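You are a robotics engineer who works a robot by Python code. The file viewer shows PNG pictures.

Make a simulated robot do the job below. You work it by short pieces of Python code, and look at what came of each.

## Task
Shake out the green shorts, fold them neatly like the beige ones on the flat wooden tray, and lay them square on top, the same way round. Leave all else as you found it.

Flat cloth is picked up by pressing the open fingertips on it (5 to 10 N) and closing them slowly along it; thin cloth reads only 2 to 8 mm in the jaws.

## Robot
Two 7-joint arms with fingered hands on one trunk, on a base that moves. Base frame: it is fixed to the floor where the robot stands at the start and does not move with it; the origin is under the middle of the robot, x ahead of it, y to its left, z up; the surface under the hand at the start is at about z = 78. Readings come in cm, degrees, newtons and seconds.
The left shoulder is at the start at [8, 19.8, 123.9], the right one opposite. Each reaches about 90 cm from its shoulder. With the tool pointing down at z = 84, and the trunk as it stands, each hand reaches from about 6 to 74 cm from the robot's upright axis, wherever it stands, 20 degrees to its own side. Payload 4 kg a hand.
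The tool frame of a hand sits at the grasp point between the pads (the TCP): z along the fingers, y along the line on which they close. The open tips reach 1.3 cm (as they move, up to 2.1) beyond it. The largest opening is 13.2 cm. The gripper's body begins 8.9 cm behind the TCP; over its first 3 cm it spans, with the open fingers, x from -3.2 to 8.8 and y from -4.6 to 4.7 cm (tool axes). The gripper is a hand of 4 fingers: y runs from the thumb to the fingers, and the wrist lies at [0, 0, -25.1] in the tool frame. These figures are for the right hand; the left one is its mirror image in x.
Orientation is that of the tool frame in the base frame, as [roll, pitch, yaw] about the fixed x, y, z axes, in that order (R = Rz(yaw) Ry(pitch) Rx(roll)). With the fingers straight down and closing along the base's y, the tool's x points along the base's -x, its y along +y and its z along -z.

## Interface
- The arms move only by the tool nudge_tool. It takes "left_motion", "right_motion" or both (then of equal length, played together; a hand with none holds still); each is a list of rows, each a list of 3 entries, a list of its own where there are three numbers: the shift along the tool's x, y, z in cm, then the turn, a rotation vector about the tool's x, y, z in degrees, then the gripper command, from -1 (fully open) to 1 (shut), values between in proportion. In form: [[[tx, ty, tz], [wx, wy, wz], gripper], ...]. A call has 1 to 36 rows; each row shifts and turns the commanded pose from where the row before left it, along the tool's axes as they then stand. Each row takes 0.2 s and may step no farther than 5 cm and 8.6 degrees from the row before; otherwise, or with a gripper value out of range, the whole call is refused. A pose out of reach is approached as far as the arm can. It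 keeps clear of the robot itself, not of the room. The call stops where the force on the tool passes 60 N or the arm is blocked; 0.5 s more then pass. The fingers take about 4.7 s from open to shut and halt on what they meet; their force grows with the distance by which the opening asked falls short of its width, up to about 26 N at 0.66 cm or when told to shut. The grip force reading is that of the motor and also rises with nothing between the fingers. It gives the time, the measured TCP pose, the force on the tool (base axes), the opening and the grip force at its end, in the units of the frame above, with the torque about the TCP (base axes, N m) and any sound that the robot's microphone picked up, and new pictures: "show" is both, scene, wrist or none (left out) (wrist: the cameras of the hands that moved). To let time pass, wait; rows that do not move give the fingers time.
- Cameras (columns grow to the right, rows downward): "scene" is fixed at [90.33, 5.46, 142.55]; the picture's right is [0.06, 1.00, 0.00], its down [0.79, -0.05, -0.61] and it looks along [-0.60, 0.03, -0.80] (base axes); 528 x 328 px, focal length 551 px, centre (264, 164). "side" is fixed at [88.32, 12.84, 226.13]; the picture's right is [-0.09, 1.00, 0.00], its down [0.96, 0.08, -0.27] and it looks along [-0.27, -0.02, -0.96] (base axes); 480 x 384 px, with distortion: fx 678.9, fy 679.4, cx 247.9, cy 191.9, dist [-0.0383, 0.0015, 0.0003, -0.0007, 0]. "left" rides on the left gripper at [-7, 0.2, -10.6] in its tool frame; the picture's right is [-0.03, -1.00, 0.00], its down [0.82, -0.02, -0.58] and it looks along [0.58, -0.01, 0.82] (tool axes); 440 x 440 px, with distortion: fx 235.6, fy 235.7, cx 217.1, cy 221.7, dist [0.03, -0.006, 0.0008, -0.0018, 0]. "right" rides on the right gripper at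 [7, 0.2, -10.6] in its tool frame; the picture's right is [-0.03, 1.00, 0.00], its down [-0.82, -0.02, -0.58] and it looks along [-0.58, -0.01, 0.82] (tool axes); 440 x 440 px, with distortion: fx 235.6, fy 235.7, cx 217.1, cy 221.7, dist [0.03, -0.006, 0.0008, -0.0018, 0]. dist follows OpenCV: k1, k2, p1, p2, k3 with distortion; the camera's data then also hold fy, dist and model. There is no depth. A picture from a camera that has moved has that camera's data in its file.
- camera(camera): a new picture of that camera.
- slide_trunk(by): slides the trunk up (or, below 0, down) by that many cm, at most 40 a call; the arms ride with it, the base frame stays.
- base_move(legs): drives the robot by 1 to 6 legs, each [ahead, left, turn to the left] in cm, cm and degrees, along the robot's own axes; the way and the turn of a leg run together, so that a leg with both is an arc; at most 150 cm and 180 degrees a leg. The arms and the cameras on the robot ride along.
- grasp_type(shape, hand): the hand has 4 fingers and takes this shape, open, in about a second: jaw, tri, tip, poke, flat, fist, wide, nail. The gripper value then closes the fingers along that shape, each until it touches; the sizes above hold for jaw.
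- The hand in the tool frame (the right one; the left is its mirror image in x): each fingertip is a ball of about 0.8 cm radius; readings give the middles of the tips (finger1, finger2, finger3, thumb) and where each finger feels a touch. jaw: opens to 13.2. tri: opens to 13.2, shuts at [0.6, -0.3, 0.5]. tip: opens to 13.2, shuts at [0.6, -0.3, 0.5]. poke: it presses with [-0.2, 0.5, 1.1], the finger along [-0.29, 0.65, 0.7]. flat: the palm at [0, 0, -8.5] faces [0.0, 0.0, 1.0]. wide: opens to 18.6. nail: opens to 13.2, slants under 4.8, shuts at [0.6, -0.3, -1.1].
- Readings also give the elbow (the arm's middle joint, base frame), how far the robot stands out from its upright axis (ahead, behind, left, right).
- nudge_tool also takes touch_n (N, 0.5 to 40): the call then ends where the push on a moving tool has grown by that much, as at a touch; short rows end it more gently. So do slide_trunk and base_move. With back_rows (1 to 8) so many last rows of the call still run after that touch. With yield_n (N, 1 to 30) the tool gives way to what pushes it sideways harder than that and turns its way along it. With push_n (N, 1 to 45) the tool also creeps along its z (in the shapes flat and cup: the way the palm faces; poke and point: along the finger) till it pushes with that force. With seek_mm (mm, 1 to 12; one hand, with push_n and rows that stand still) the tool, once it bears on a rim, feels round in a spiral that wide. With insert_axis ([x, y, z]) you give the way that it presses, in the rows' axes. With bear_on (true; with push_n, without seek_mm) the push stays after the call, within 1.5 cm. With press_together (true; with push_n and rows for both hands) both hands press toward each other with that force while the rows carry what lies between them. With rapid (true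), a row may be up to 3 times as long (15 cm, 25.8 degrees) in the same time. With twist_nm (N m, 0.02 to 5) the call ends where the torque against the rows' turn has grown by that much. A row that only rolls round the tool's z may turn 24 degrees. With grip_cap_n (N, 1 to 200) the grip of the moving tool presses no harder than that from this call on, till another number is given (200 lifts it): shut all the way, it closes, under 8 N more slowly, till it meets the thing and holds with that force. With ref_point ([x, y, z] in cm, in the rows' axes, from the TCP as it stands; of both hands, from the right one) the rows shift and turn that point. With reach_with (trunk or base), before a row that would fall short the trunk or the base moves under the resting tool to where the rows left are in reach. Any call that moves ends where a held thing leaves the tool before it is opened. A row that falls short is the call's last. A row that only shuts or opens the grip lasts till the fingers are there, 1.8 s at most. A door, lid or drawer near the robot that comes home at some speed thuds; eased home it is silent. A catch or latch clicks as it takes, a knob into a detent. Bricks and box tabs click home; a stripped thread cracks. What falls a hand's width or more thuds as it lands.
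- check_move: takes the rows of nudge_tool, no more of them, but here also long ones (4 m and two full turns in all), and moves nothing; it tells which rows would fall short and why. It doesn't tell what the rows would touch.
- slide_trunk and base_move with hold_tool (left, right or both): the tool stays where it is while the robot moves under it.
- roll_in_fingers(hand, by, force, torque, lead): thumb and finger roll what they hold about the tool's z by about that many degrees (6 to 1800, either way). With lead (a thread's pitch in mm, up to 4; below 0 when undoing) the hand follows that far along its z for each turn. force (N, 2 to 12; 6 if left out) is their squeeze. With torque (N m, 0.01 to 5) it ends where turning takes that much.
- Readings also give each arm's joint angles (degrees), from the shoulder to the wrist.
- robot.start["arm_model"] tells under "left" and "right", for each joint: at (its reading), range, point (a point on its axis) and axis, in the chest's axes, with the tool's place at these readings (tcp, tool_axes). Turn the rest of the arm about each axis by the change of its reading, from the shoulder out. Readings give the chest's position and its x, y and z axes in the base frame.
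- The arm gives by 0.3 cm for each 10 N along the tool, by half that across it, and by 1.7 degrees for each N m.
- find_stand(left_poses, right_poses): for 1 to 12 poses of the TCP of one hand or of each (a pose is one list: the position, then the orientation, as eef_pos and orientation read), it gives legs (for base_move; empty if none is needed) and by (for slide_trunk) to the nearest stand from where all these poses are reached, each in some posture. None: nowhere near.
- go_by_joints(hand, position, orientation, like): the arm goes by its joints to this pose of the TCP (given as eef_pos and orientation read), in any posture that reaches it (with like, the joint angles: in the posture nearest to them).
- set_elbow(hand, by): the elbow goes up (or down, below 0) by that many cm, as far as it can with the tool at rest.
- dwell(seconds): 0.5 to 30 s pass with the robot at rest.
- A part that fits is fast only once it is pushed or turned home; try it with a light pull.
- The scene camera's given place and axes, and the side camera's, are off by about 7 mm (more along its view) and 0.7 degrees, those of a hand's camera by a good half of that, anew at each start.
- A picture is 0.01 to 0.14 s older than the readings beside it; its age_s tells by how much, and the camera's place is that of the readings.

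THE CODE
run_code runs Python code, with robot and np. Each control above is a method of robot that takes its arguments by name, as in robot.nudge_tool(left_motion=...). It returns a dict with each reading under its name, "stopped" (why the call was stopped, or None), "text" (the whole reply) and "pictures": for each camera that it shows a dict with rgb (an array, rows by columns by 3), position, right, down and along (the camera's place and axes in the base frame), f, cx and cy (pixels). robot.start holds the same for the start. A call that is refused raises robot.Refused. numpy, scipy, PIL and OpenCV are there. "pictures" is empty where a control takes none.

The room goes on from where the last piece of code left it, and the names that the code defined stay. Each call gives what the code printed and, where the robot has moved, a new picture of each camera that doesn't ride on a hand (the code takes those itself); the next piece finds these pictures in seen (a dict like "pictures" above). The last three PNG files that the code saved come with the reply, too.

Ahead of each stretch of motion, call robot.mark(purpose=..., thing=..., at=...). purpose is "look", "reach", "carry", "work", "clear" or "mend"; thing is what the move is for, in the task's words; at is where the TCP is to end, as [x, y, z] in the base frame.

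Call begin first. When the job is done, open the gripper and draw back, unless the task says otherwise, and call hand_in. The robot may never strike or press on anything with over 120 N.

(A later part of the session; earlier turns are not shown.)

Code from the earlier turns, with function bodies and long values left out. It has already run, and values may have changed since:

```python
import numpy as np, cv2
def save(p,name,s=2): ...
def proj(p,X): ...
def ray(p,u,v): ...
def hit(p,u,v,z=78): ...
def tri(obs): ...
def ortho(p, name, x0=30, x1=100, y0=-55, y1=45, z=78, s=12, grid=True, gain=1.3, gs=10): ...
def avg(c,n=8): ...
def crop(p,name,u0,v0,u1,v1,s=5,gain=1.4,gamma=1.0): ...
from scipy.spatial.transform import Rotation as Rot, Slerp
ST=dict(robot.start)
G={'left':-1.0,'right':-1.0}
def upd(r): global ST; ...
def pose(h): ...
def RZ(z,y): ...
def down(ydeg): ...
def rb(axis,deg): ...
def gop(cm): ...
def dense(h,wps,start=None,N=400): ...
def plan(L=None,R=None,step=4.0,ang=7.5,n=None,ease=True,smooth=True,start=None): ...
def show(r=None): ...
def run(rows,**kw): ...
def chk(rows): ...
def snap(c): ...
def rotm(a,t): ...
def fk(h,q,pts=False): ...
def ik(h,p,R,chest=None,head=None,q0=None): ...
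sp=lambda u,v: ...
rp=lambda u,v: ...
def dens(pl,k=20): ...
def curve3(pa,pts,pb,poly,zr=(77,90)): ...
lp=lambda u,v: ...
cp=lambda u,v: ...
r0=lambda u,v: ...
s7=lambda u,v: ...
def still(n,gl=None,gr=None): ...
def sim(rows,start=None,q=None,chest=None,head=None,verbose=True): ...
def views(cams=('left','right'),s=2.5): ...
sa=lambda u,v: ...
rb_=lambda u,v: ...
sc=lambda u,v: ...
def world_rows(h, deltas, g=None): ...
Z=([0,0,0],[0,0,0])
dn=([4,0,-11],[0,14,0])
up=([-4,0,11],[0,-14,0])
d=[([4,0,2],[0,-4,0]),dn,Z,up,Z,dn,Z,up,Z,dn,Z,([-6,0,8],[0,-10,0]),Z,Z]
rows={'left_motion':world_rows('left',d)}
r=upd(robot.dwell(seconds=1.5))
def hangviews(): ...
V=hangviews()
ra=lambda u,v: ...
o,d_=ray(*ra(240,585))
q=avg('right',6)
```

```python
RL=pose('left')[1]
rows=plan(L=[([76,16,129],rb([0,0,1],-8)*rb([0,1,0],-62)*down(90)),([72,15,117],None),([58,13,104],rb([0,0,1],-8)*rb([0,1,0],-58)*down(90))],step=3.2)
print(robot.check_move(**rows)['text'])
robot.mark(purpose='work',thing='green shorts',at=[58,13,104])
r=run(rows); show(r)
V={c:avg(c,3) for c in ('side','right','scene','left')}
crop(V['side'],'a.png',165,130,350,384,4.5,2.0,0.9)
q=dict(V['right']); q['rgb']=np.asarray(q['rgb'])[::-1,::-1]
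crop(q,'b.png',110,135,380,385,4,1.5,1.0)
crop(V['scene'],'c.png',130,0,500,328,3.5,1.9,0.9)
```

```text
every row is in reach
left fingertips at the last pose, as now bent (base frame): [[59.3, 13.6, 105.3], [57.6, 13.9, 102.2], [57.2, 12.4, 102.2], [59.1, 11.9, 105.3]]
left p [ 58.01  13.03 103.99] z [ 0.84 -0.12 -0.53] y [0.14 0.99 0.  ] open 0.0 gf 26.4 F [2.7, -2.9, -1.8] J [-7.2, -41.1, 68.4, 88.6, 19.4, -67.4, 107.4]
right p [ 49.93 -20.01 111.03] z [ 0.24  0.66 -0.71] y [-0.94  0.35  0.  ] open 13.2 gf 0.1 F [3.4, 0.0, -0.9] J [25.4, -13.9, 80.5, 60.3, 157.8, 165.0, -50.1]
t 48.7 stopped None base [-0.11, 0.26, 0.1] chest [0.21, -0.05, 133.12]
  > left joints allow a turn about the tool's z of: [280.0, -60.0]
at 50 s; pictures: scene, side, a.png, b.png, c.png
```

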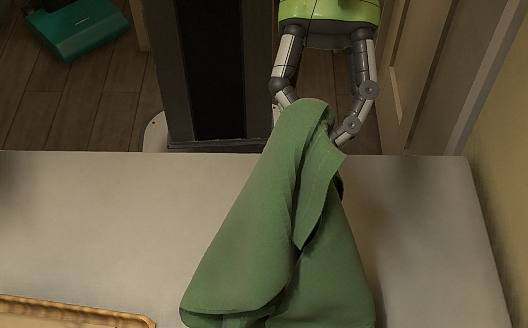

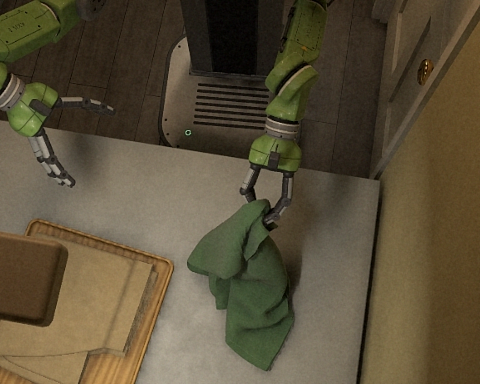

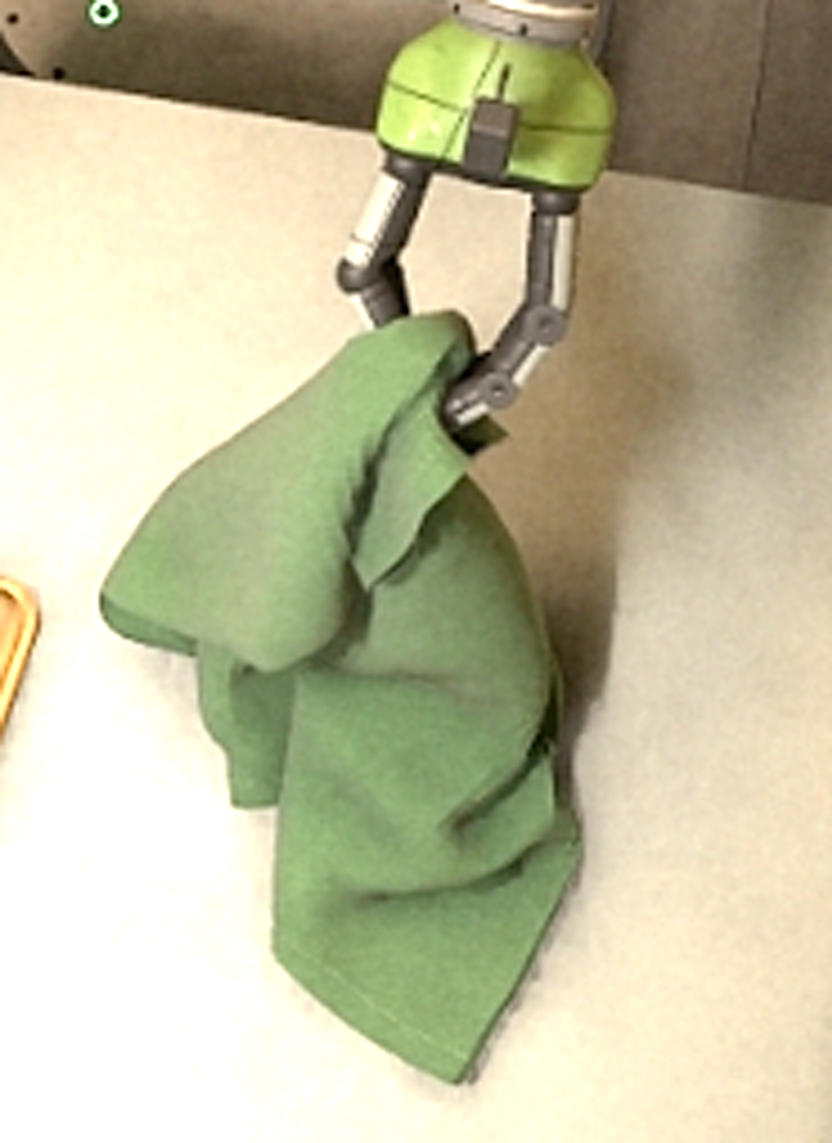

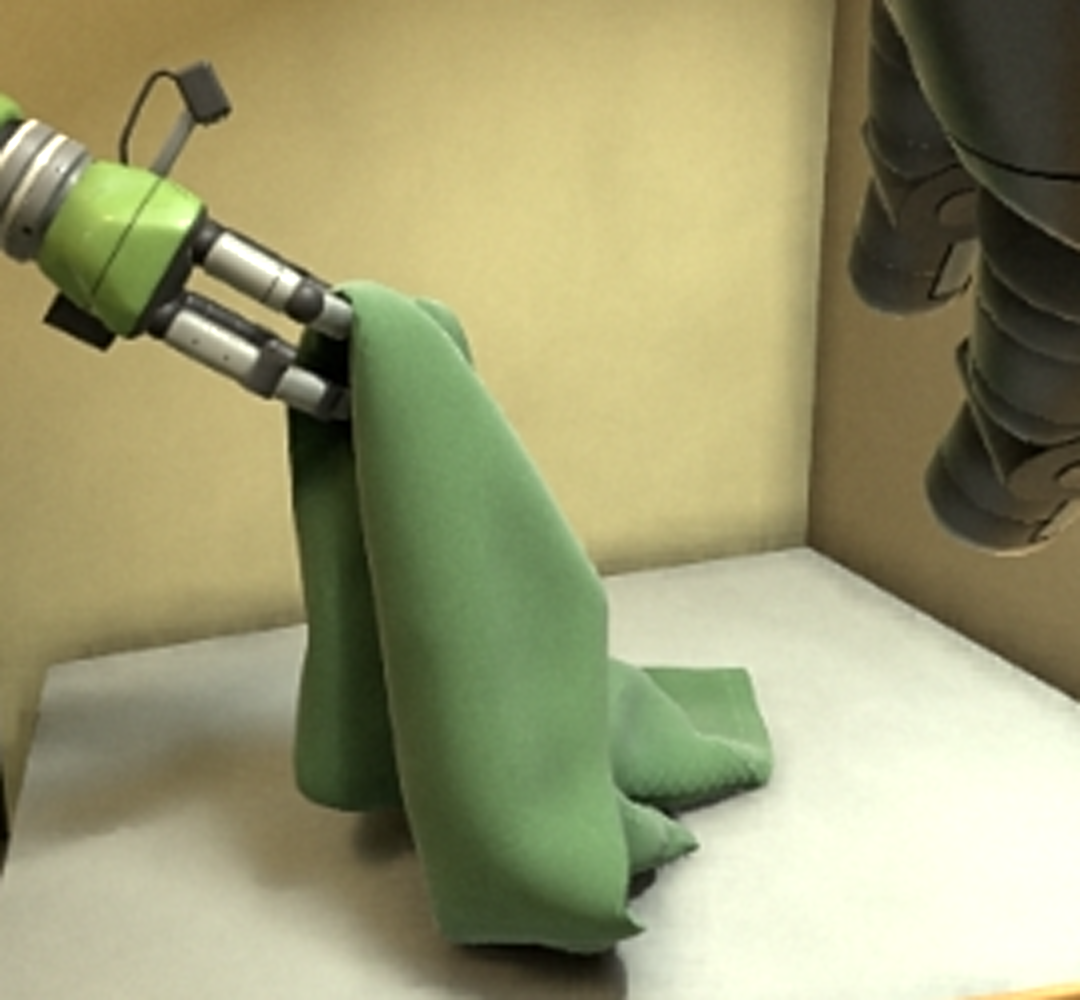

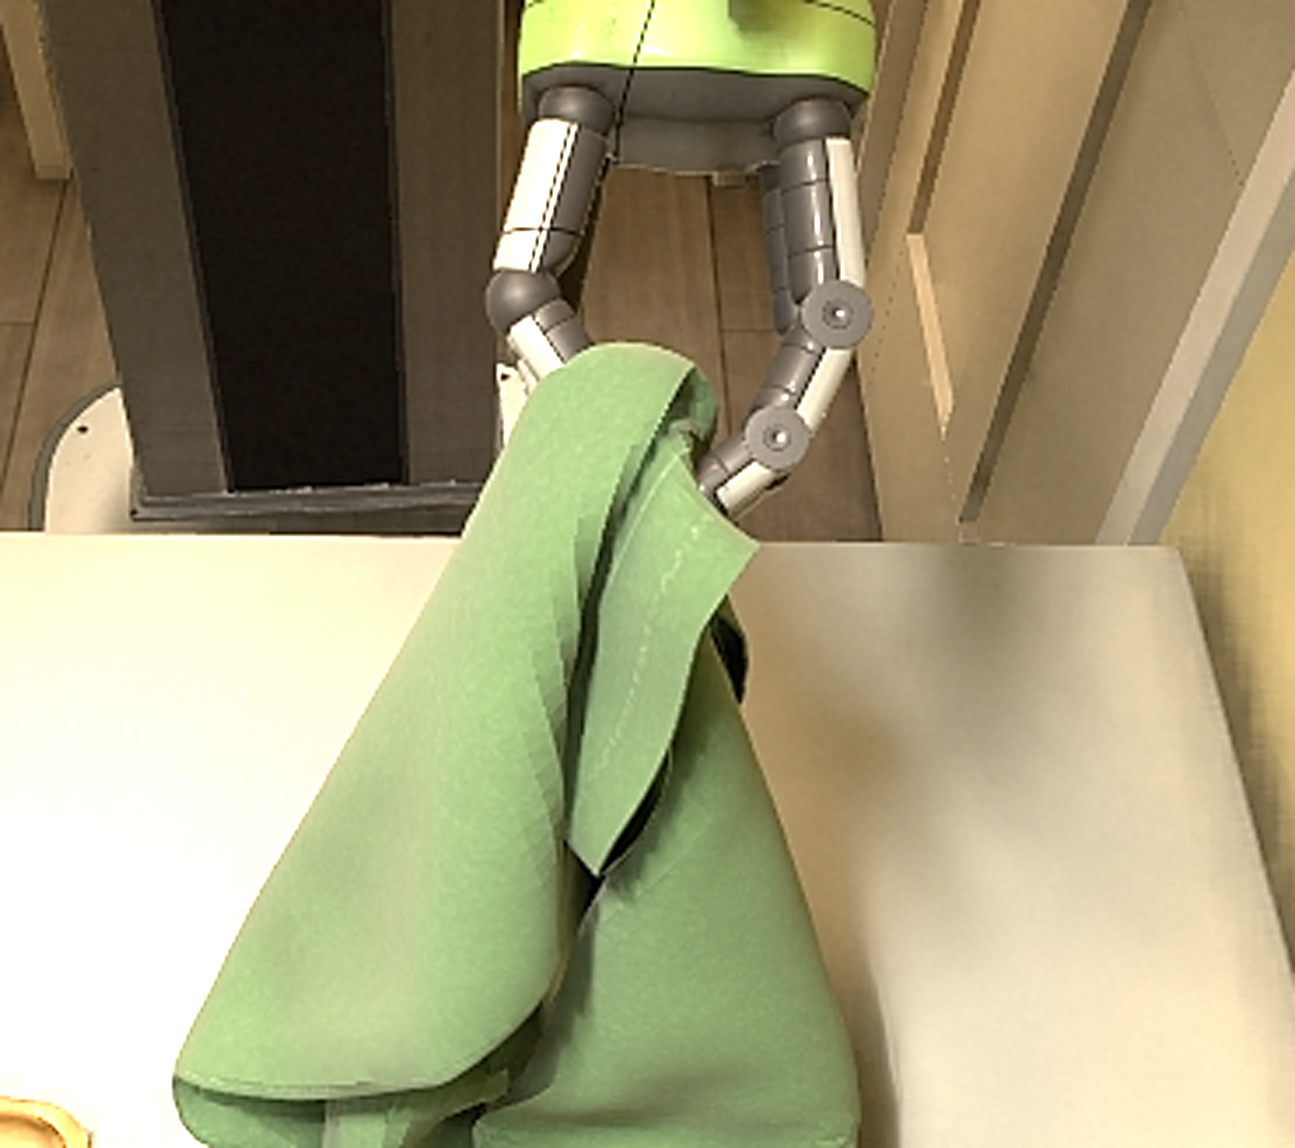

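```python
sa=lambda u,v:(V['side'],165+u/4.5-.39,130+v/4.5-.39)
sc=lambda u,v:(V['scene'],130+u/3.5-.36,v/3.5-.36)
ra=lambda u,v:(V['right'],439-(110+u/4-.37),439-(135+v/4-.37))
print('flap corner',tri([sa(370,590),sc(598,876)]))
print('flap top',tri([sa(472,460),sc(758,545),ra(440,305)]))
print('flap mid',tri([sa(418,528),sc(672,740)]))
print('flap inner',tri([sa(355,560),sc(568,840)]))
print('knee',tri([sa(268,670),sc(440,1083),ra(606,597)]))
for q in [(747,660),(742,700)]: print('dark',tri([sa(508,434),sc(*q)]))
crop(V['left'],'a.png',100,60,340,400,3.3,2.0,0.9)
crop(V['scene'],'b.png',270,90,365,275,6.5,2.3,0.8)
crop(V['side'],'c.png',230,190,300,280,12,2.6,0.8)
```

```text
flap corner (array([65.39362581, 10.50981288, 95.83040979]), [0.13680107907672148, 0.1368010790767256])
flap top (array([ 62.24879897,  14.11835805, 106.5208306 ]), [0.5951855851324683, 0.25774293929998865, 0.3923574054291909])
flap mid (array([63.18575854, 12.43959966, 99.10679334]), [0.04789575524710175, 0.0478957552470954])
flap inner (array([64.12934234,  9.77714162, 95.6665828 ]), [0.10289396387176984, 0.1028939638717597])
knee (array([68.82025593,  6.32269545, 92.15238382]), [0.13181111086214178, 0.7682766954824639, 0.641076848621368])
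dark (array([57.6814668 , 15.90679791, 94.53845608]), [0.18908882734032237, 0.1890888273403272])
dark (array([56.9920632 , 16.09561403, 91.36434328]), [0.06883675584111151, 0.0688367558411027])
at 50 s; pictures: a.png, b.png, c.png
```

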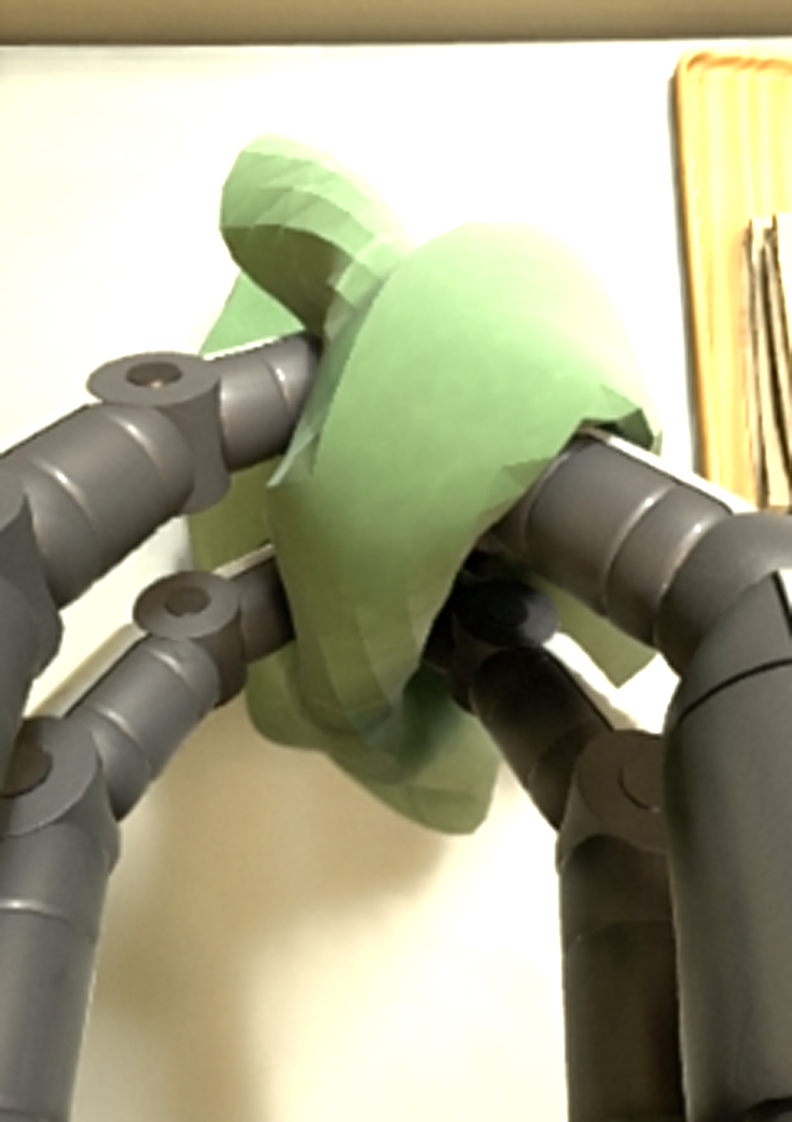

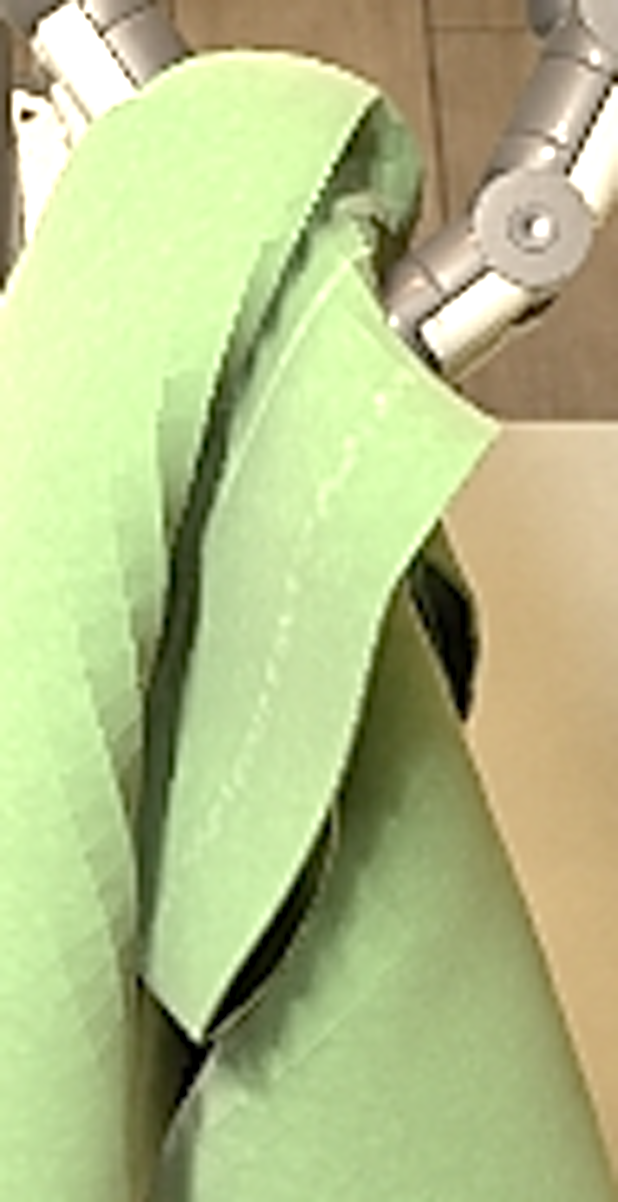

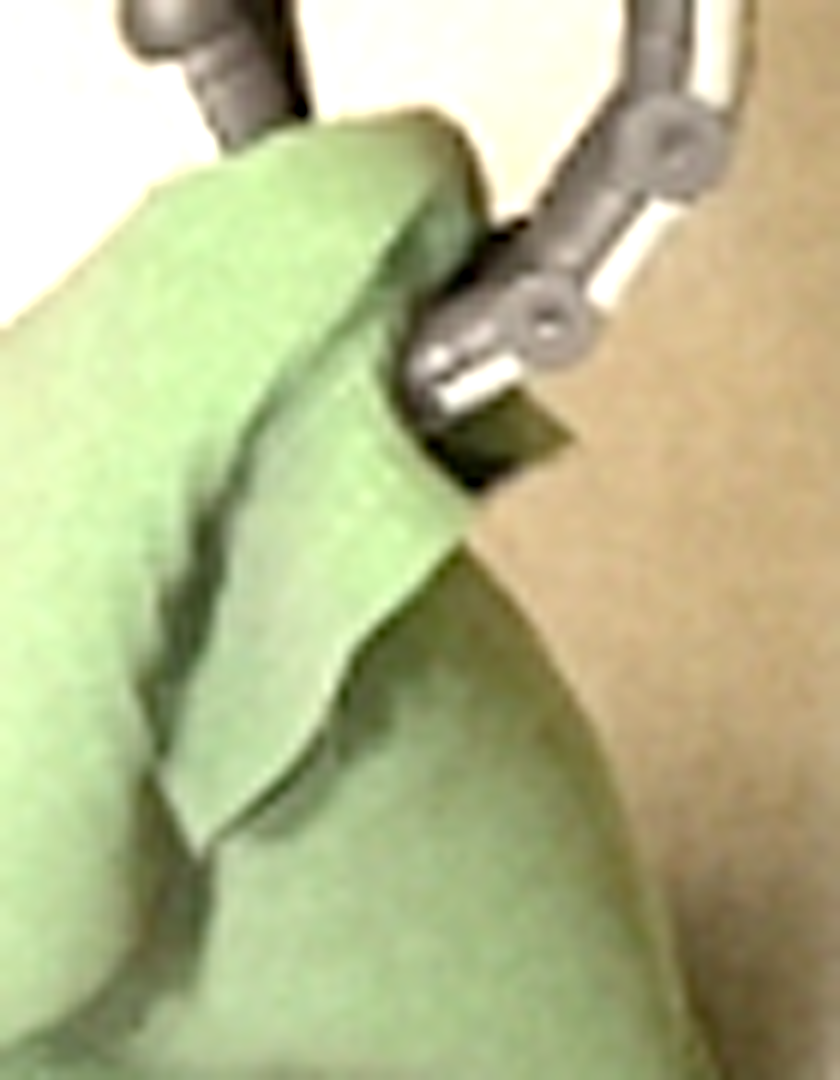

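```python
def HP(head,pitch,roll=0):
    # heading of the fingers, pitch from straight down; roll 0: tool y to the left of the heading
    return rb([0,0,1],head)*rb([0,1,0],-pitch)*down(90)*rb([0,0,1],roll)
for Lp,Lh in [([52,0,125],-100),([50,0,122],-100),([48,-2,120],-105)]:
    rows=plan(L=[([60,9,122],HP(-45,60)),(Lp,HP(Lh,60))],R=[([50,-24,114],HP(90,72))],step=3.5)
    res=sim(rows)
    for h in res:
        print(h,(fk(h,res[h][1],True)[2]+ST['chest position']).round(0)[3:].tolist())
```

```text
left end q [   2.   16.   87.   20.  134. -154.   90.] bad []
right end q [ 31.   4.  94.   2. 164. 164. -82.] bad [(5, (np.float64(0.3), np.float64(1.9))), (6, (np.float64(0.4), np.float64(3.0))), (7, (np.float64(0.9), np.float64(4.0))), (8, (np.float64(1.5), np.float64(4.7))), (9, (np.float64(1.7), np.float64(5.4))), (10, (np.float64(1.9), np.float64(6.8))), (11, (np.float64(2.1), np.float64(8.6))), (12, (np.float64(2.4), np.float64(10.5))), (13, (np.float64(2.8), np.float64(12.5))), (14, (np.float64(3.2), np.float64(14.2))), (15, (np.float64(3.5), np.float64(15.1)))]
left [[28.0, 20.0, 124.0], [38.0, 21.0, 126.0], [56.0, 21.0, 138.0], [55.0, 15.0, 134.0]]
right [[23.0, -29.0, 122.0], [32.0, -34.0, 121.0], [49.0, -44.0, 124.0], [50.0, -38.0, 121.0]]
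left end q [   2.    5.   90.   26.  133. -153.   88.] bad []
right end q [ 31.   4.  94.   2. 164. 164. -82.] bad [(5, (np.float64(0.3), np.float64(1.9))), (6, (np.float64(0.4), np.float64(3.0))), (7, (np.float64(0.9), np.float64(4.0))), (8, (np.float64(1.5), np.float64(4.7))), (9, (np.float64(1.7), np.float64(5.4))), (10, (np.float64(1.9), np.float64(6.8))), (11, (np.float64(2.1), np.float64(8.6))), (12, (np.float64(2.4), np.float64(10.5))), (13, (np.float64(2.8), np.float64(12.5))), (14, (np.float64(3.2), np.float64(14.2))), (15, (np.float64(3.5), np.float64(15.1)))]
left [[26.0, 20.0, 122.0], [36.0, 21.0, 124.0], [54.0, 21.0, 135.0], [53.0, 15.0, 131.0]]
right [[23.0, -29.0, 122.0], [32.0, -34.0, 121.0], [49.0, -44.0, 124.0], [50.0, -38.0, 121.0]]
left end q [  -1.    2.   91.   26.  134. -155.   86.] bad []
right end q [ 31.   4.  94.   2. 164. 164. -82.] bad [(5, (np.float64(0.3), np.float64(1.9))), (6, (np.float64(0.4), np.float64(3.0))), (7, (np.float64(0.9), np.float64(4.0))), (8, (np.float64(1.5), np.float64(4.7))), (9, (np.float64(1.7), np.float64(5.4))), (10, (np.float64(1.9), np.float64(6.8))), (11, (np.float64(2.1), np.float64(8.6))), (12, (np.float64(2.4), np.float64(10.5))), (13, (np.float64(2.8), np.float64(12.5))), (14, (np.float64(3.2), np.float64(14.2))), (15, (np.float64(3.5), np.float64(15.1)))]
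left [[25.0, 19.0, 121.0], [36.0, 19.0, 122.0], [54.0, 19.0, 133.0], [52.0, 13.0, 129.0]]
right [[23.0, -29.0, 122.0], [32.0, -34.0, 121.0], [49.0, -44.0, 124.0], [50.0, -38.0, 121.0]]
at 50 s; pictures: none, as the robot has not moved
```

```python
rows=plan(L=[([51,9,94],HP(5,55)),([44.5,5,83.5],HP(15,50))],step=3.0)
sim(rows); print(robot.check_move(**rows)['text'])
robot.mark(purpose='work',thing='green shorts',at=[44.5,5,83.5])
r=run(rows); show(r)
def tableviews(n=3,box=(38,92,-22,38),hands=()):
    V={c:avg(c,n) for c in ('side','scene')+tuple(hands)}
    ortho(V['side'],'a.png',*box,z=79,s=18,gain=1.7,gs=5)
    crop(V['scene'],'b.png',100,100,460,328,3.6,1.7,0.9)
    if hands: crop(V[hands[0]],'c.png',0,0,440,440,2.5,1.4,0.9)
    return V
V=tableviews(hands=('right',))
```

```text
left end q [-43.  -8. -12. 119. -15. -84. 172.] bad [(10, (np.float64(1.0), np.float64(2.8))), (11, (np.float64(1.4), np.float64(4.0)))]
left hand would fall short: row 9, 10, 11 (row 9: joint 7 at its end (1 is at the shoulder); short by 0.6 cm and 0.0 degrees; another posture of the arm reaches the last pose; with reach_with the robot looks for a place from which the rows are in reach)
left fingertips at the last pose, as now bent (base frame): [[45.6, 6.1, 84.7], [43.4, 5.7, 81.9], [43.7, 4.1, 81.9], [46.0, 4.5, 84.7]]
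left p [46.27  6.17 87.08] z [ 0.76  0.16 -0.63] y [-0.2   0.98  0.  ] open 0.0 gf 26.3 F [0.4, -3.1, -1.0] J [-42.9, -33.7, 36.5, 94.5, -20.3, -80.8, 173.6]
right p [ 49.94 -20.02 111.03] z [ 0.24  0.66 -0.71] y [-0.94  0.35  0.  ] open 13.2 gf 0.0 F [3.4, -0.5, -1.3] J [25.4, -13.8, 80.4, 60.3, 157.8, 165.0, -50.1]
t 53.5 stopped None base [-0.11, 0.26, 0.1] chest [0.2, -0.07, 133.12]
  > left hand out of reach, approached as far as the arm can: row 9 (row 9: joint 7 at its end (1 is at the shoulder); short by 0.6 cm and 0.0 degrees)
  > left joints allow a turn about the tool's z of: [340.0, 0.0]
at 54 s; pictures: scene, side, a.png, b.png, c.png
```

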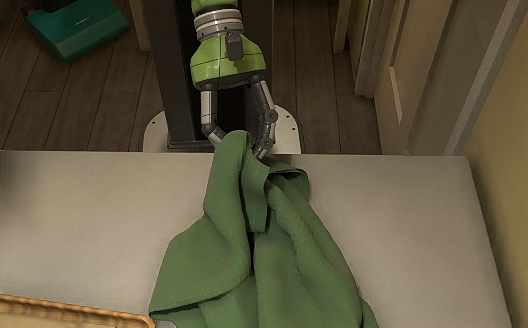

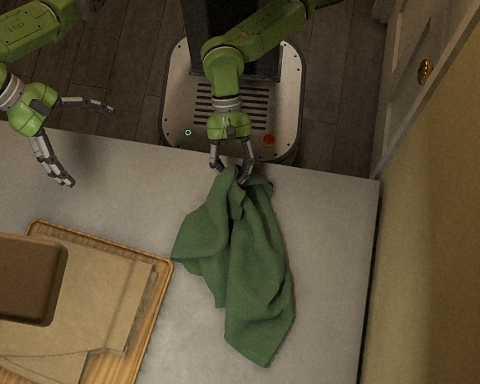

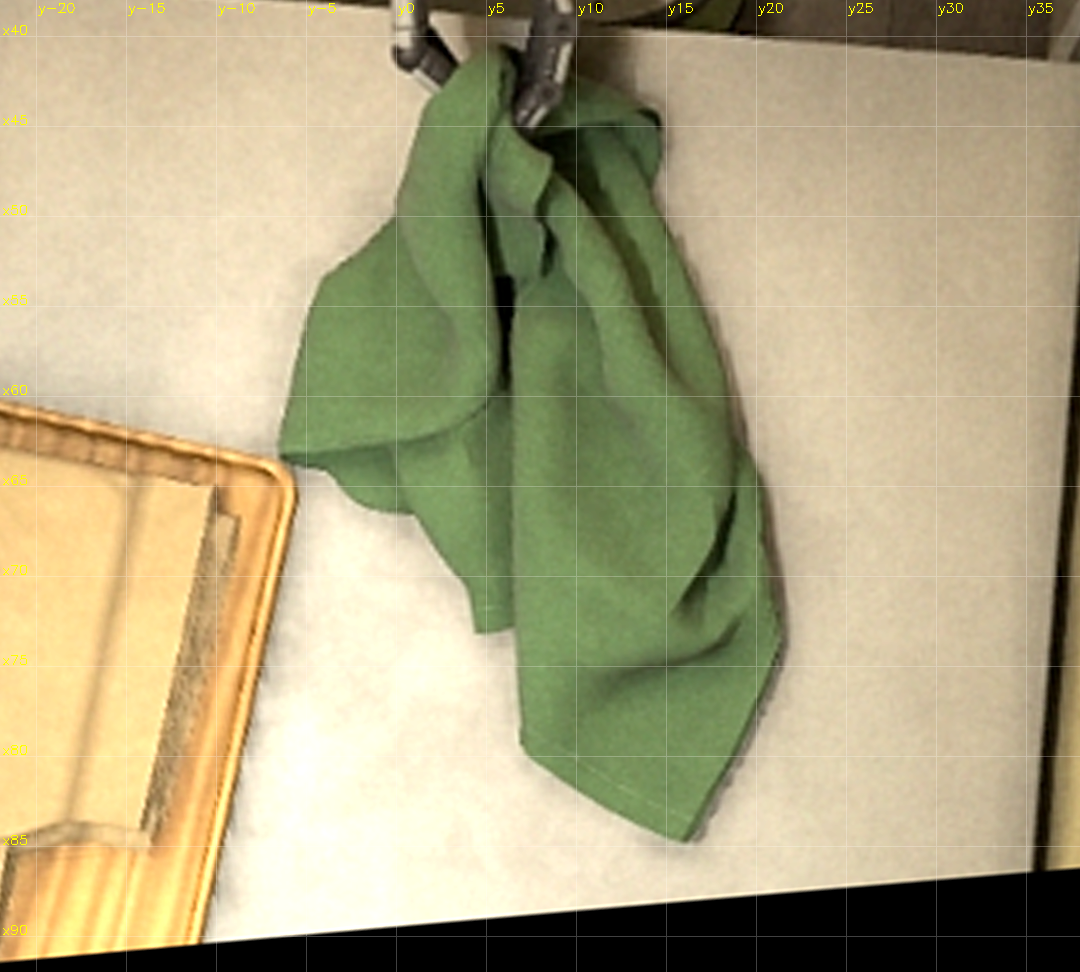

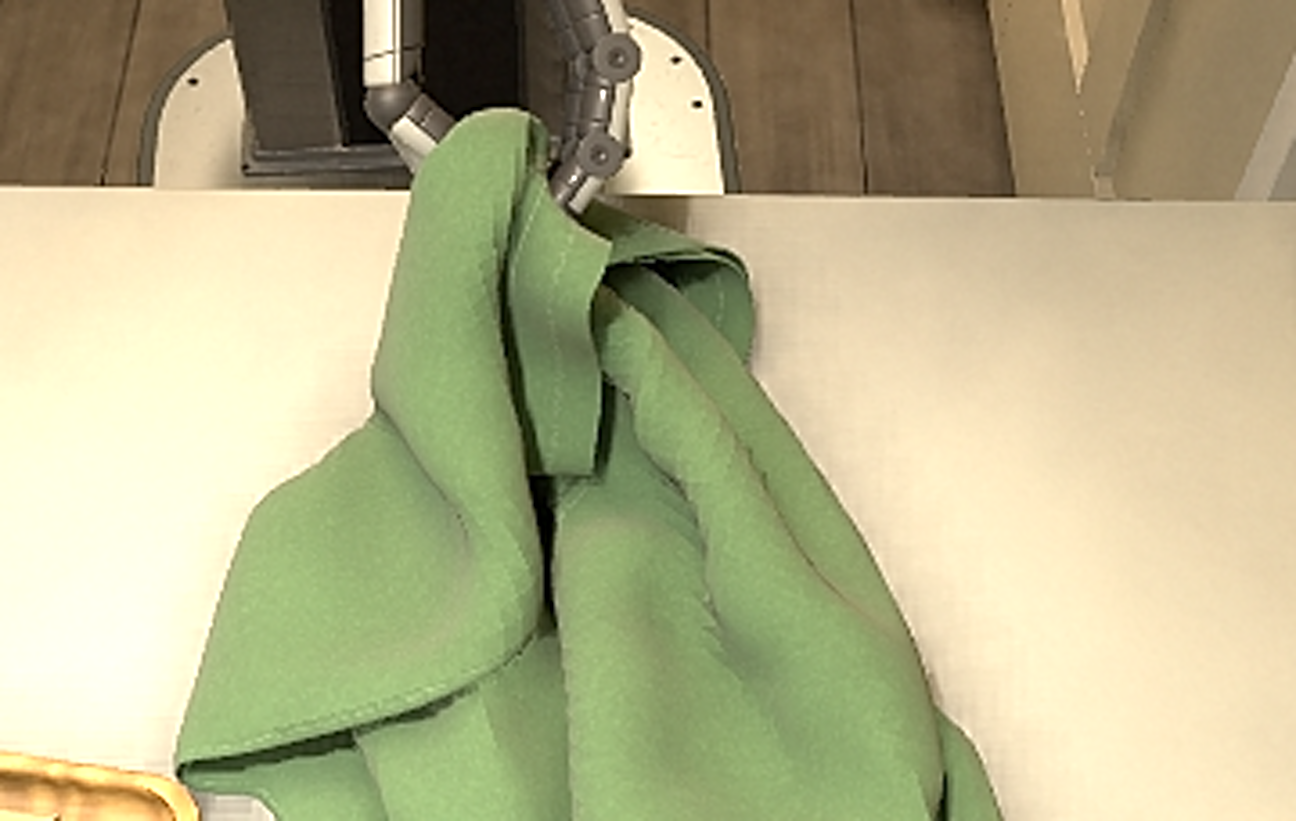

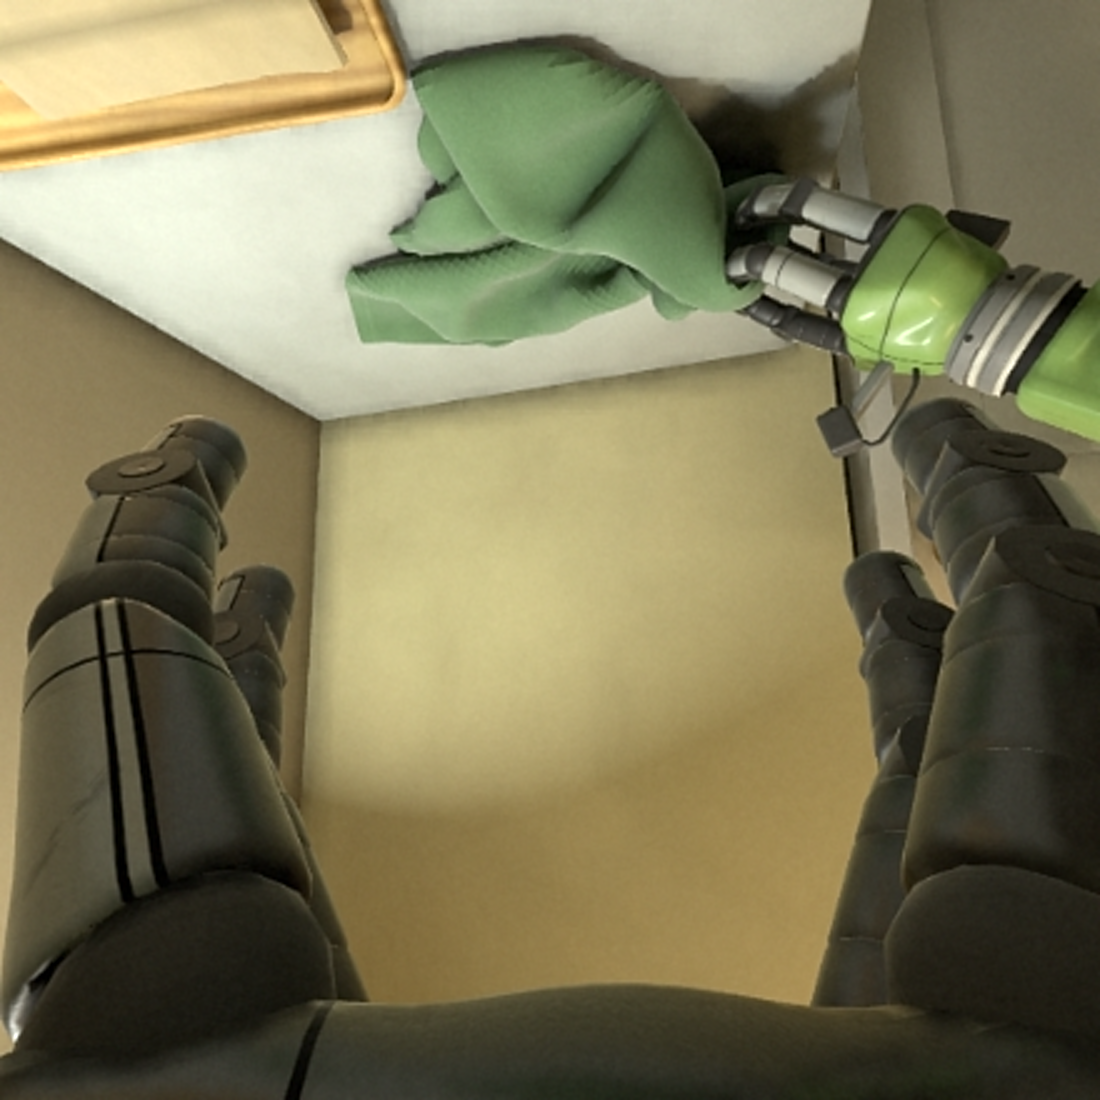

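```python
crop(V['side'],'a.png',205,155,285,245,12,2.6,0.85)
crop(V['scene'],'b.png',215,120,325,270,7.5,2.2,0.85)
crop(V['right'],'c.png',200,40,320,140,9,2.0,0.85)
```

```text
at 54 s; pictures: a.png, b.png, c.png
```

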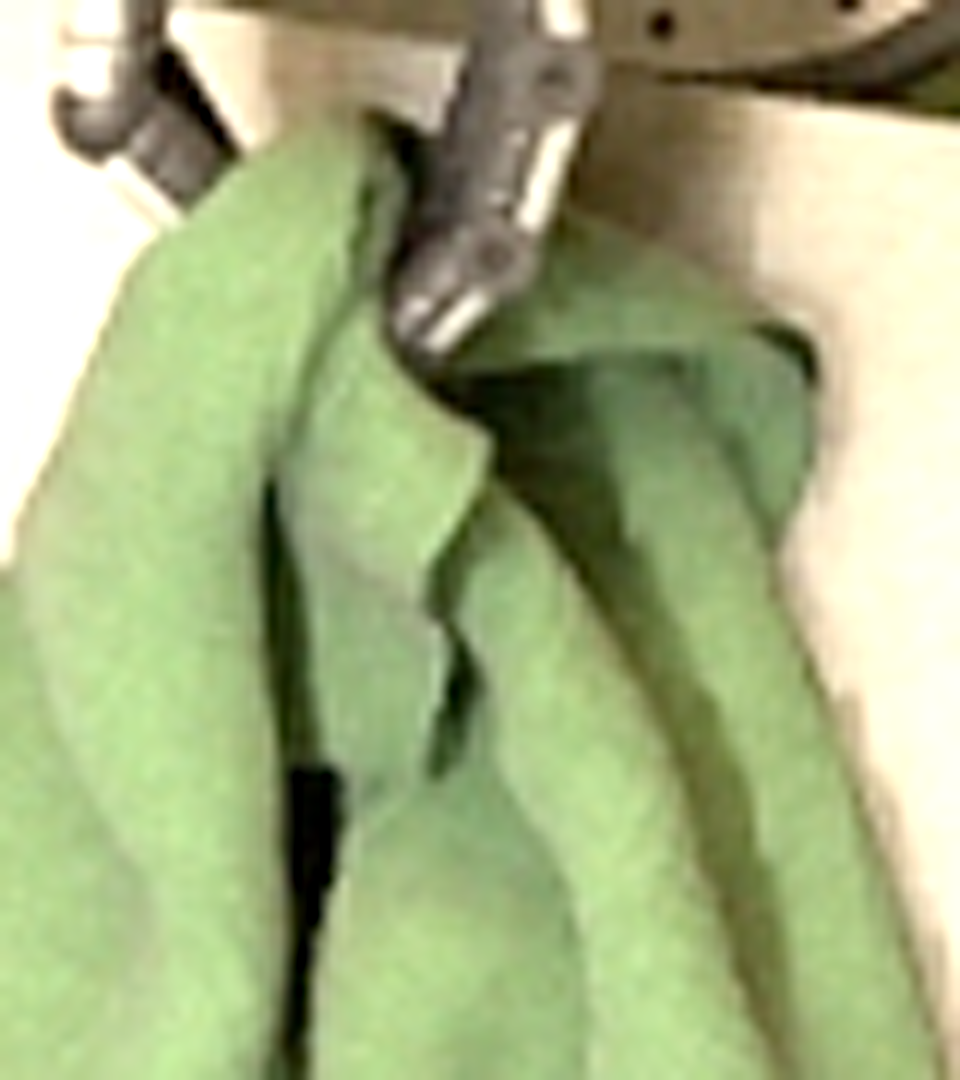

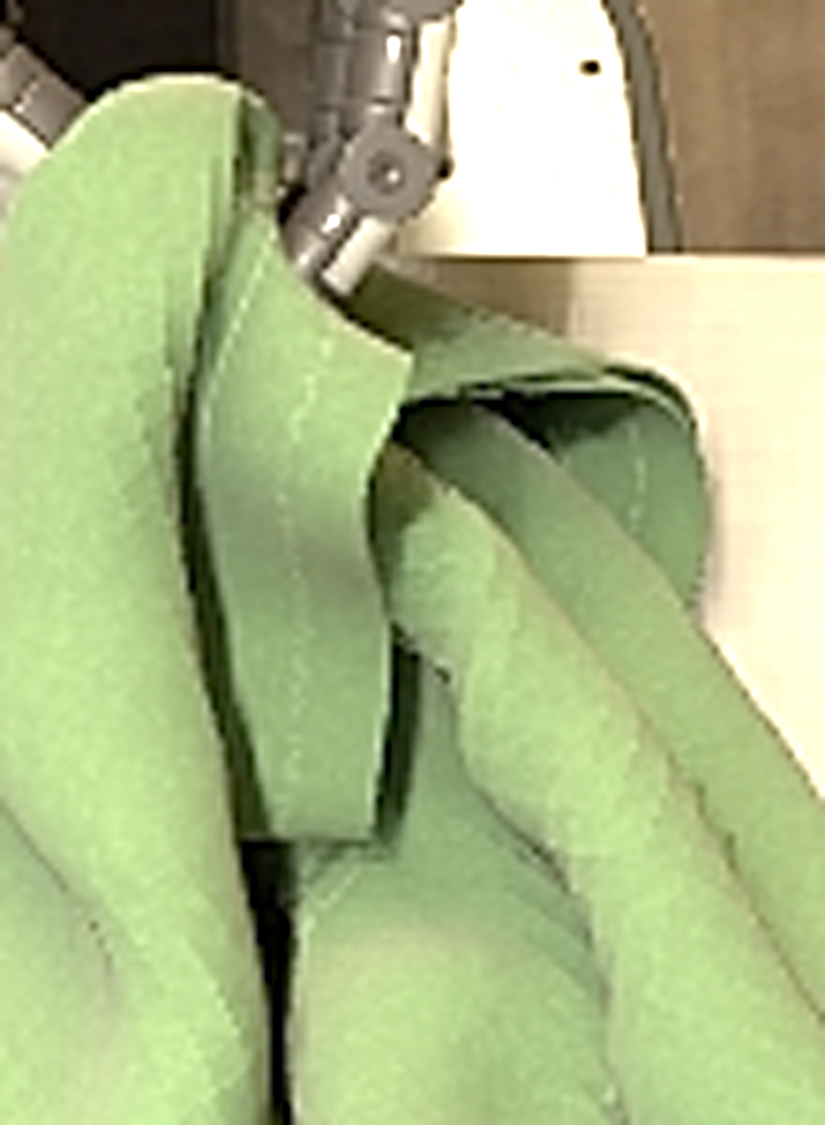

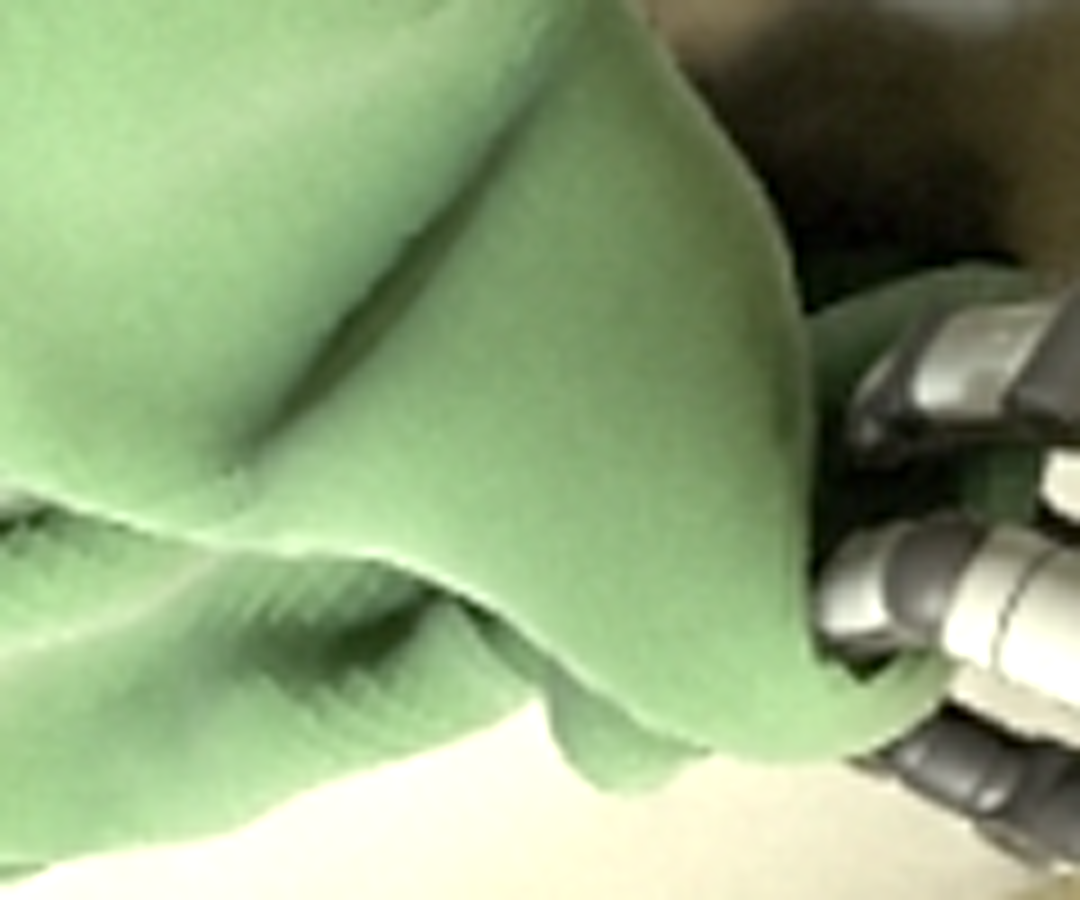

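```python
robot.mark(purpose='clear',thing='green shorts',at=[46.3,6.2,86])
rows={'left_motion':world_rows('left',[([0.3,0.2,-0.5],[0,0,-1.5])]*3+[Z]*20,g=-1.0)}
t=robot.check_move(**rows)['text']; print(t)
if t.startswith('every row'):
    r=run(rows); show(r)
    V=tableviews(hands=('left',))
```

```text
every row is in reach
left fingertips at the last pose, as now bent (base frame): [[48.6, 7.8, 86.6], [46.4, 7.6, 83.7], [46.5, 6.0, 83.7], [48.8, 6.1, 86.6]]
left p [47.09  6.81 85.56] z [ 0.77  0.1  -0.63] y [-0.13  0.99 -0.  ] open 13.1 gf 0.0 F [0.6, -4.0, -1.5] J [-38.1, -32.9, 31.9, 96.4, -19.5, -71.6, 164.2]
right p [ 49.92 -20.02 111.04] z [ 0.24  0.66 -0.71] y [-0.94  0.35  0.  ] open 13.2 gf 0.1 F [3.3, -0.2, -1.3] J [25.4, -13.8, 80.4, 60.3, 157.8, 165.0, -50.1]
t 58.9 stopped None base [-0.11, 0.26, 0.1] chest [0.17, -0.07, 133.12]
  > left joints allow a turn about the tool's z of: [330.0, 0.0]
at 60 s; pictures: scene, side, a.png, b.png, c.png
```

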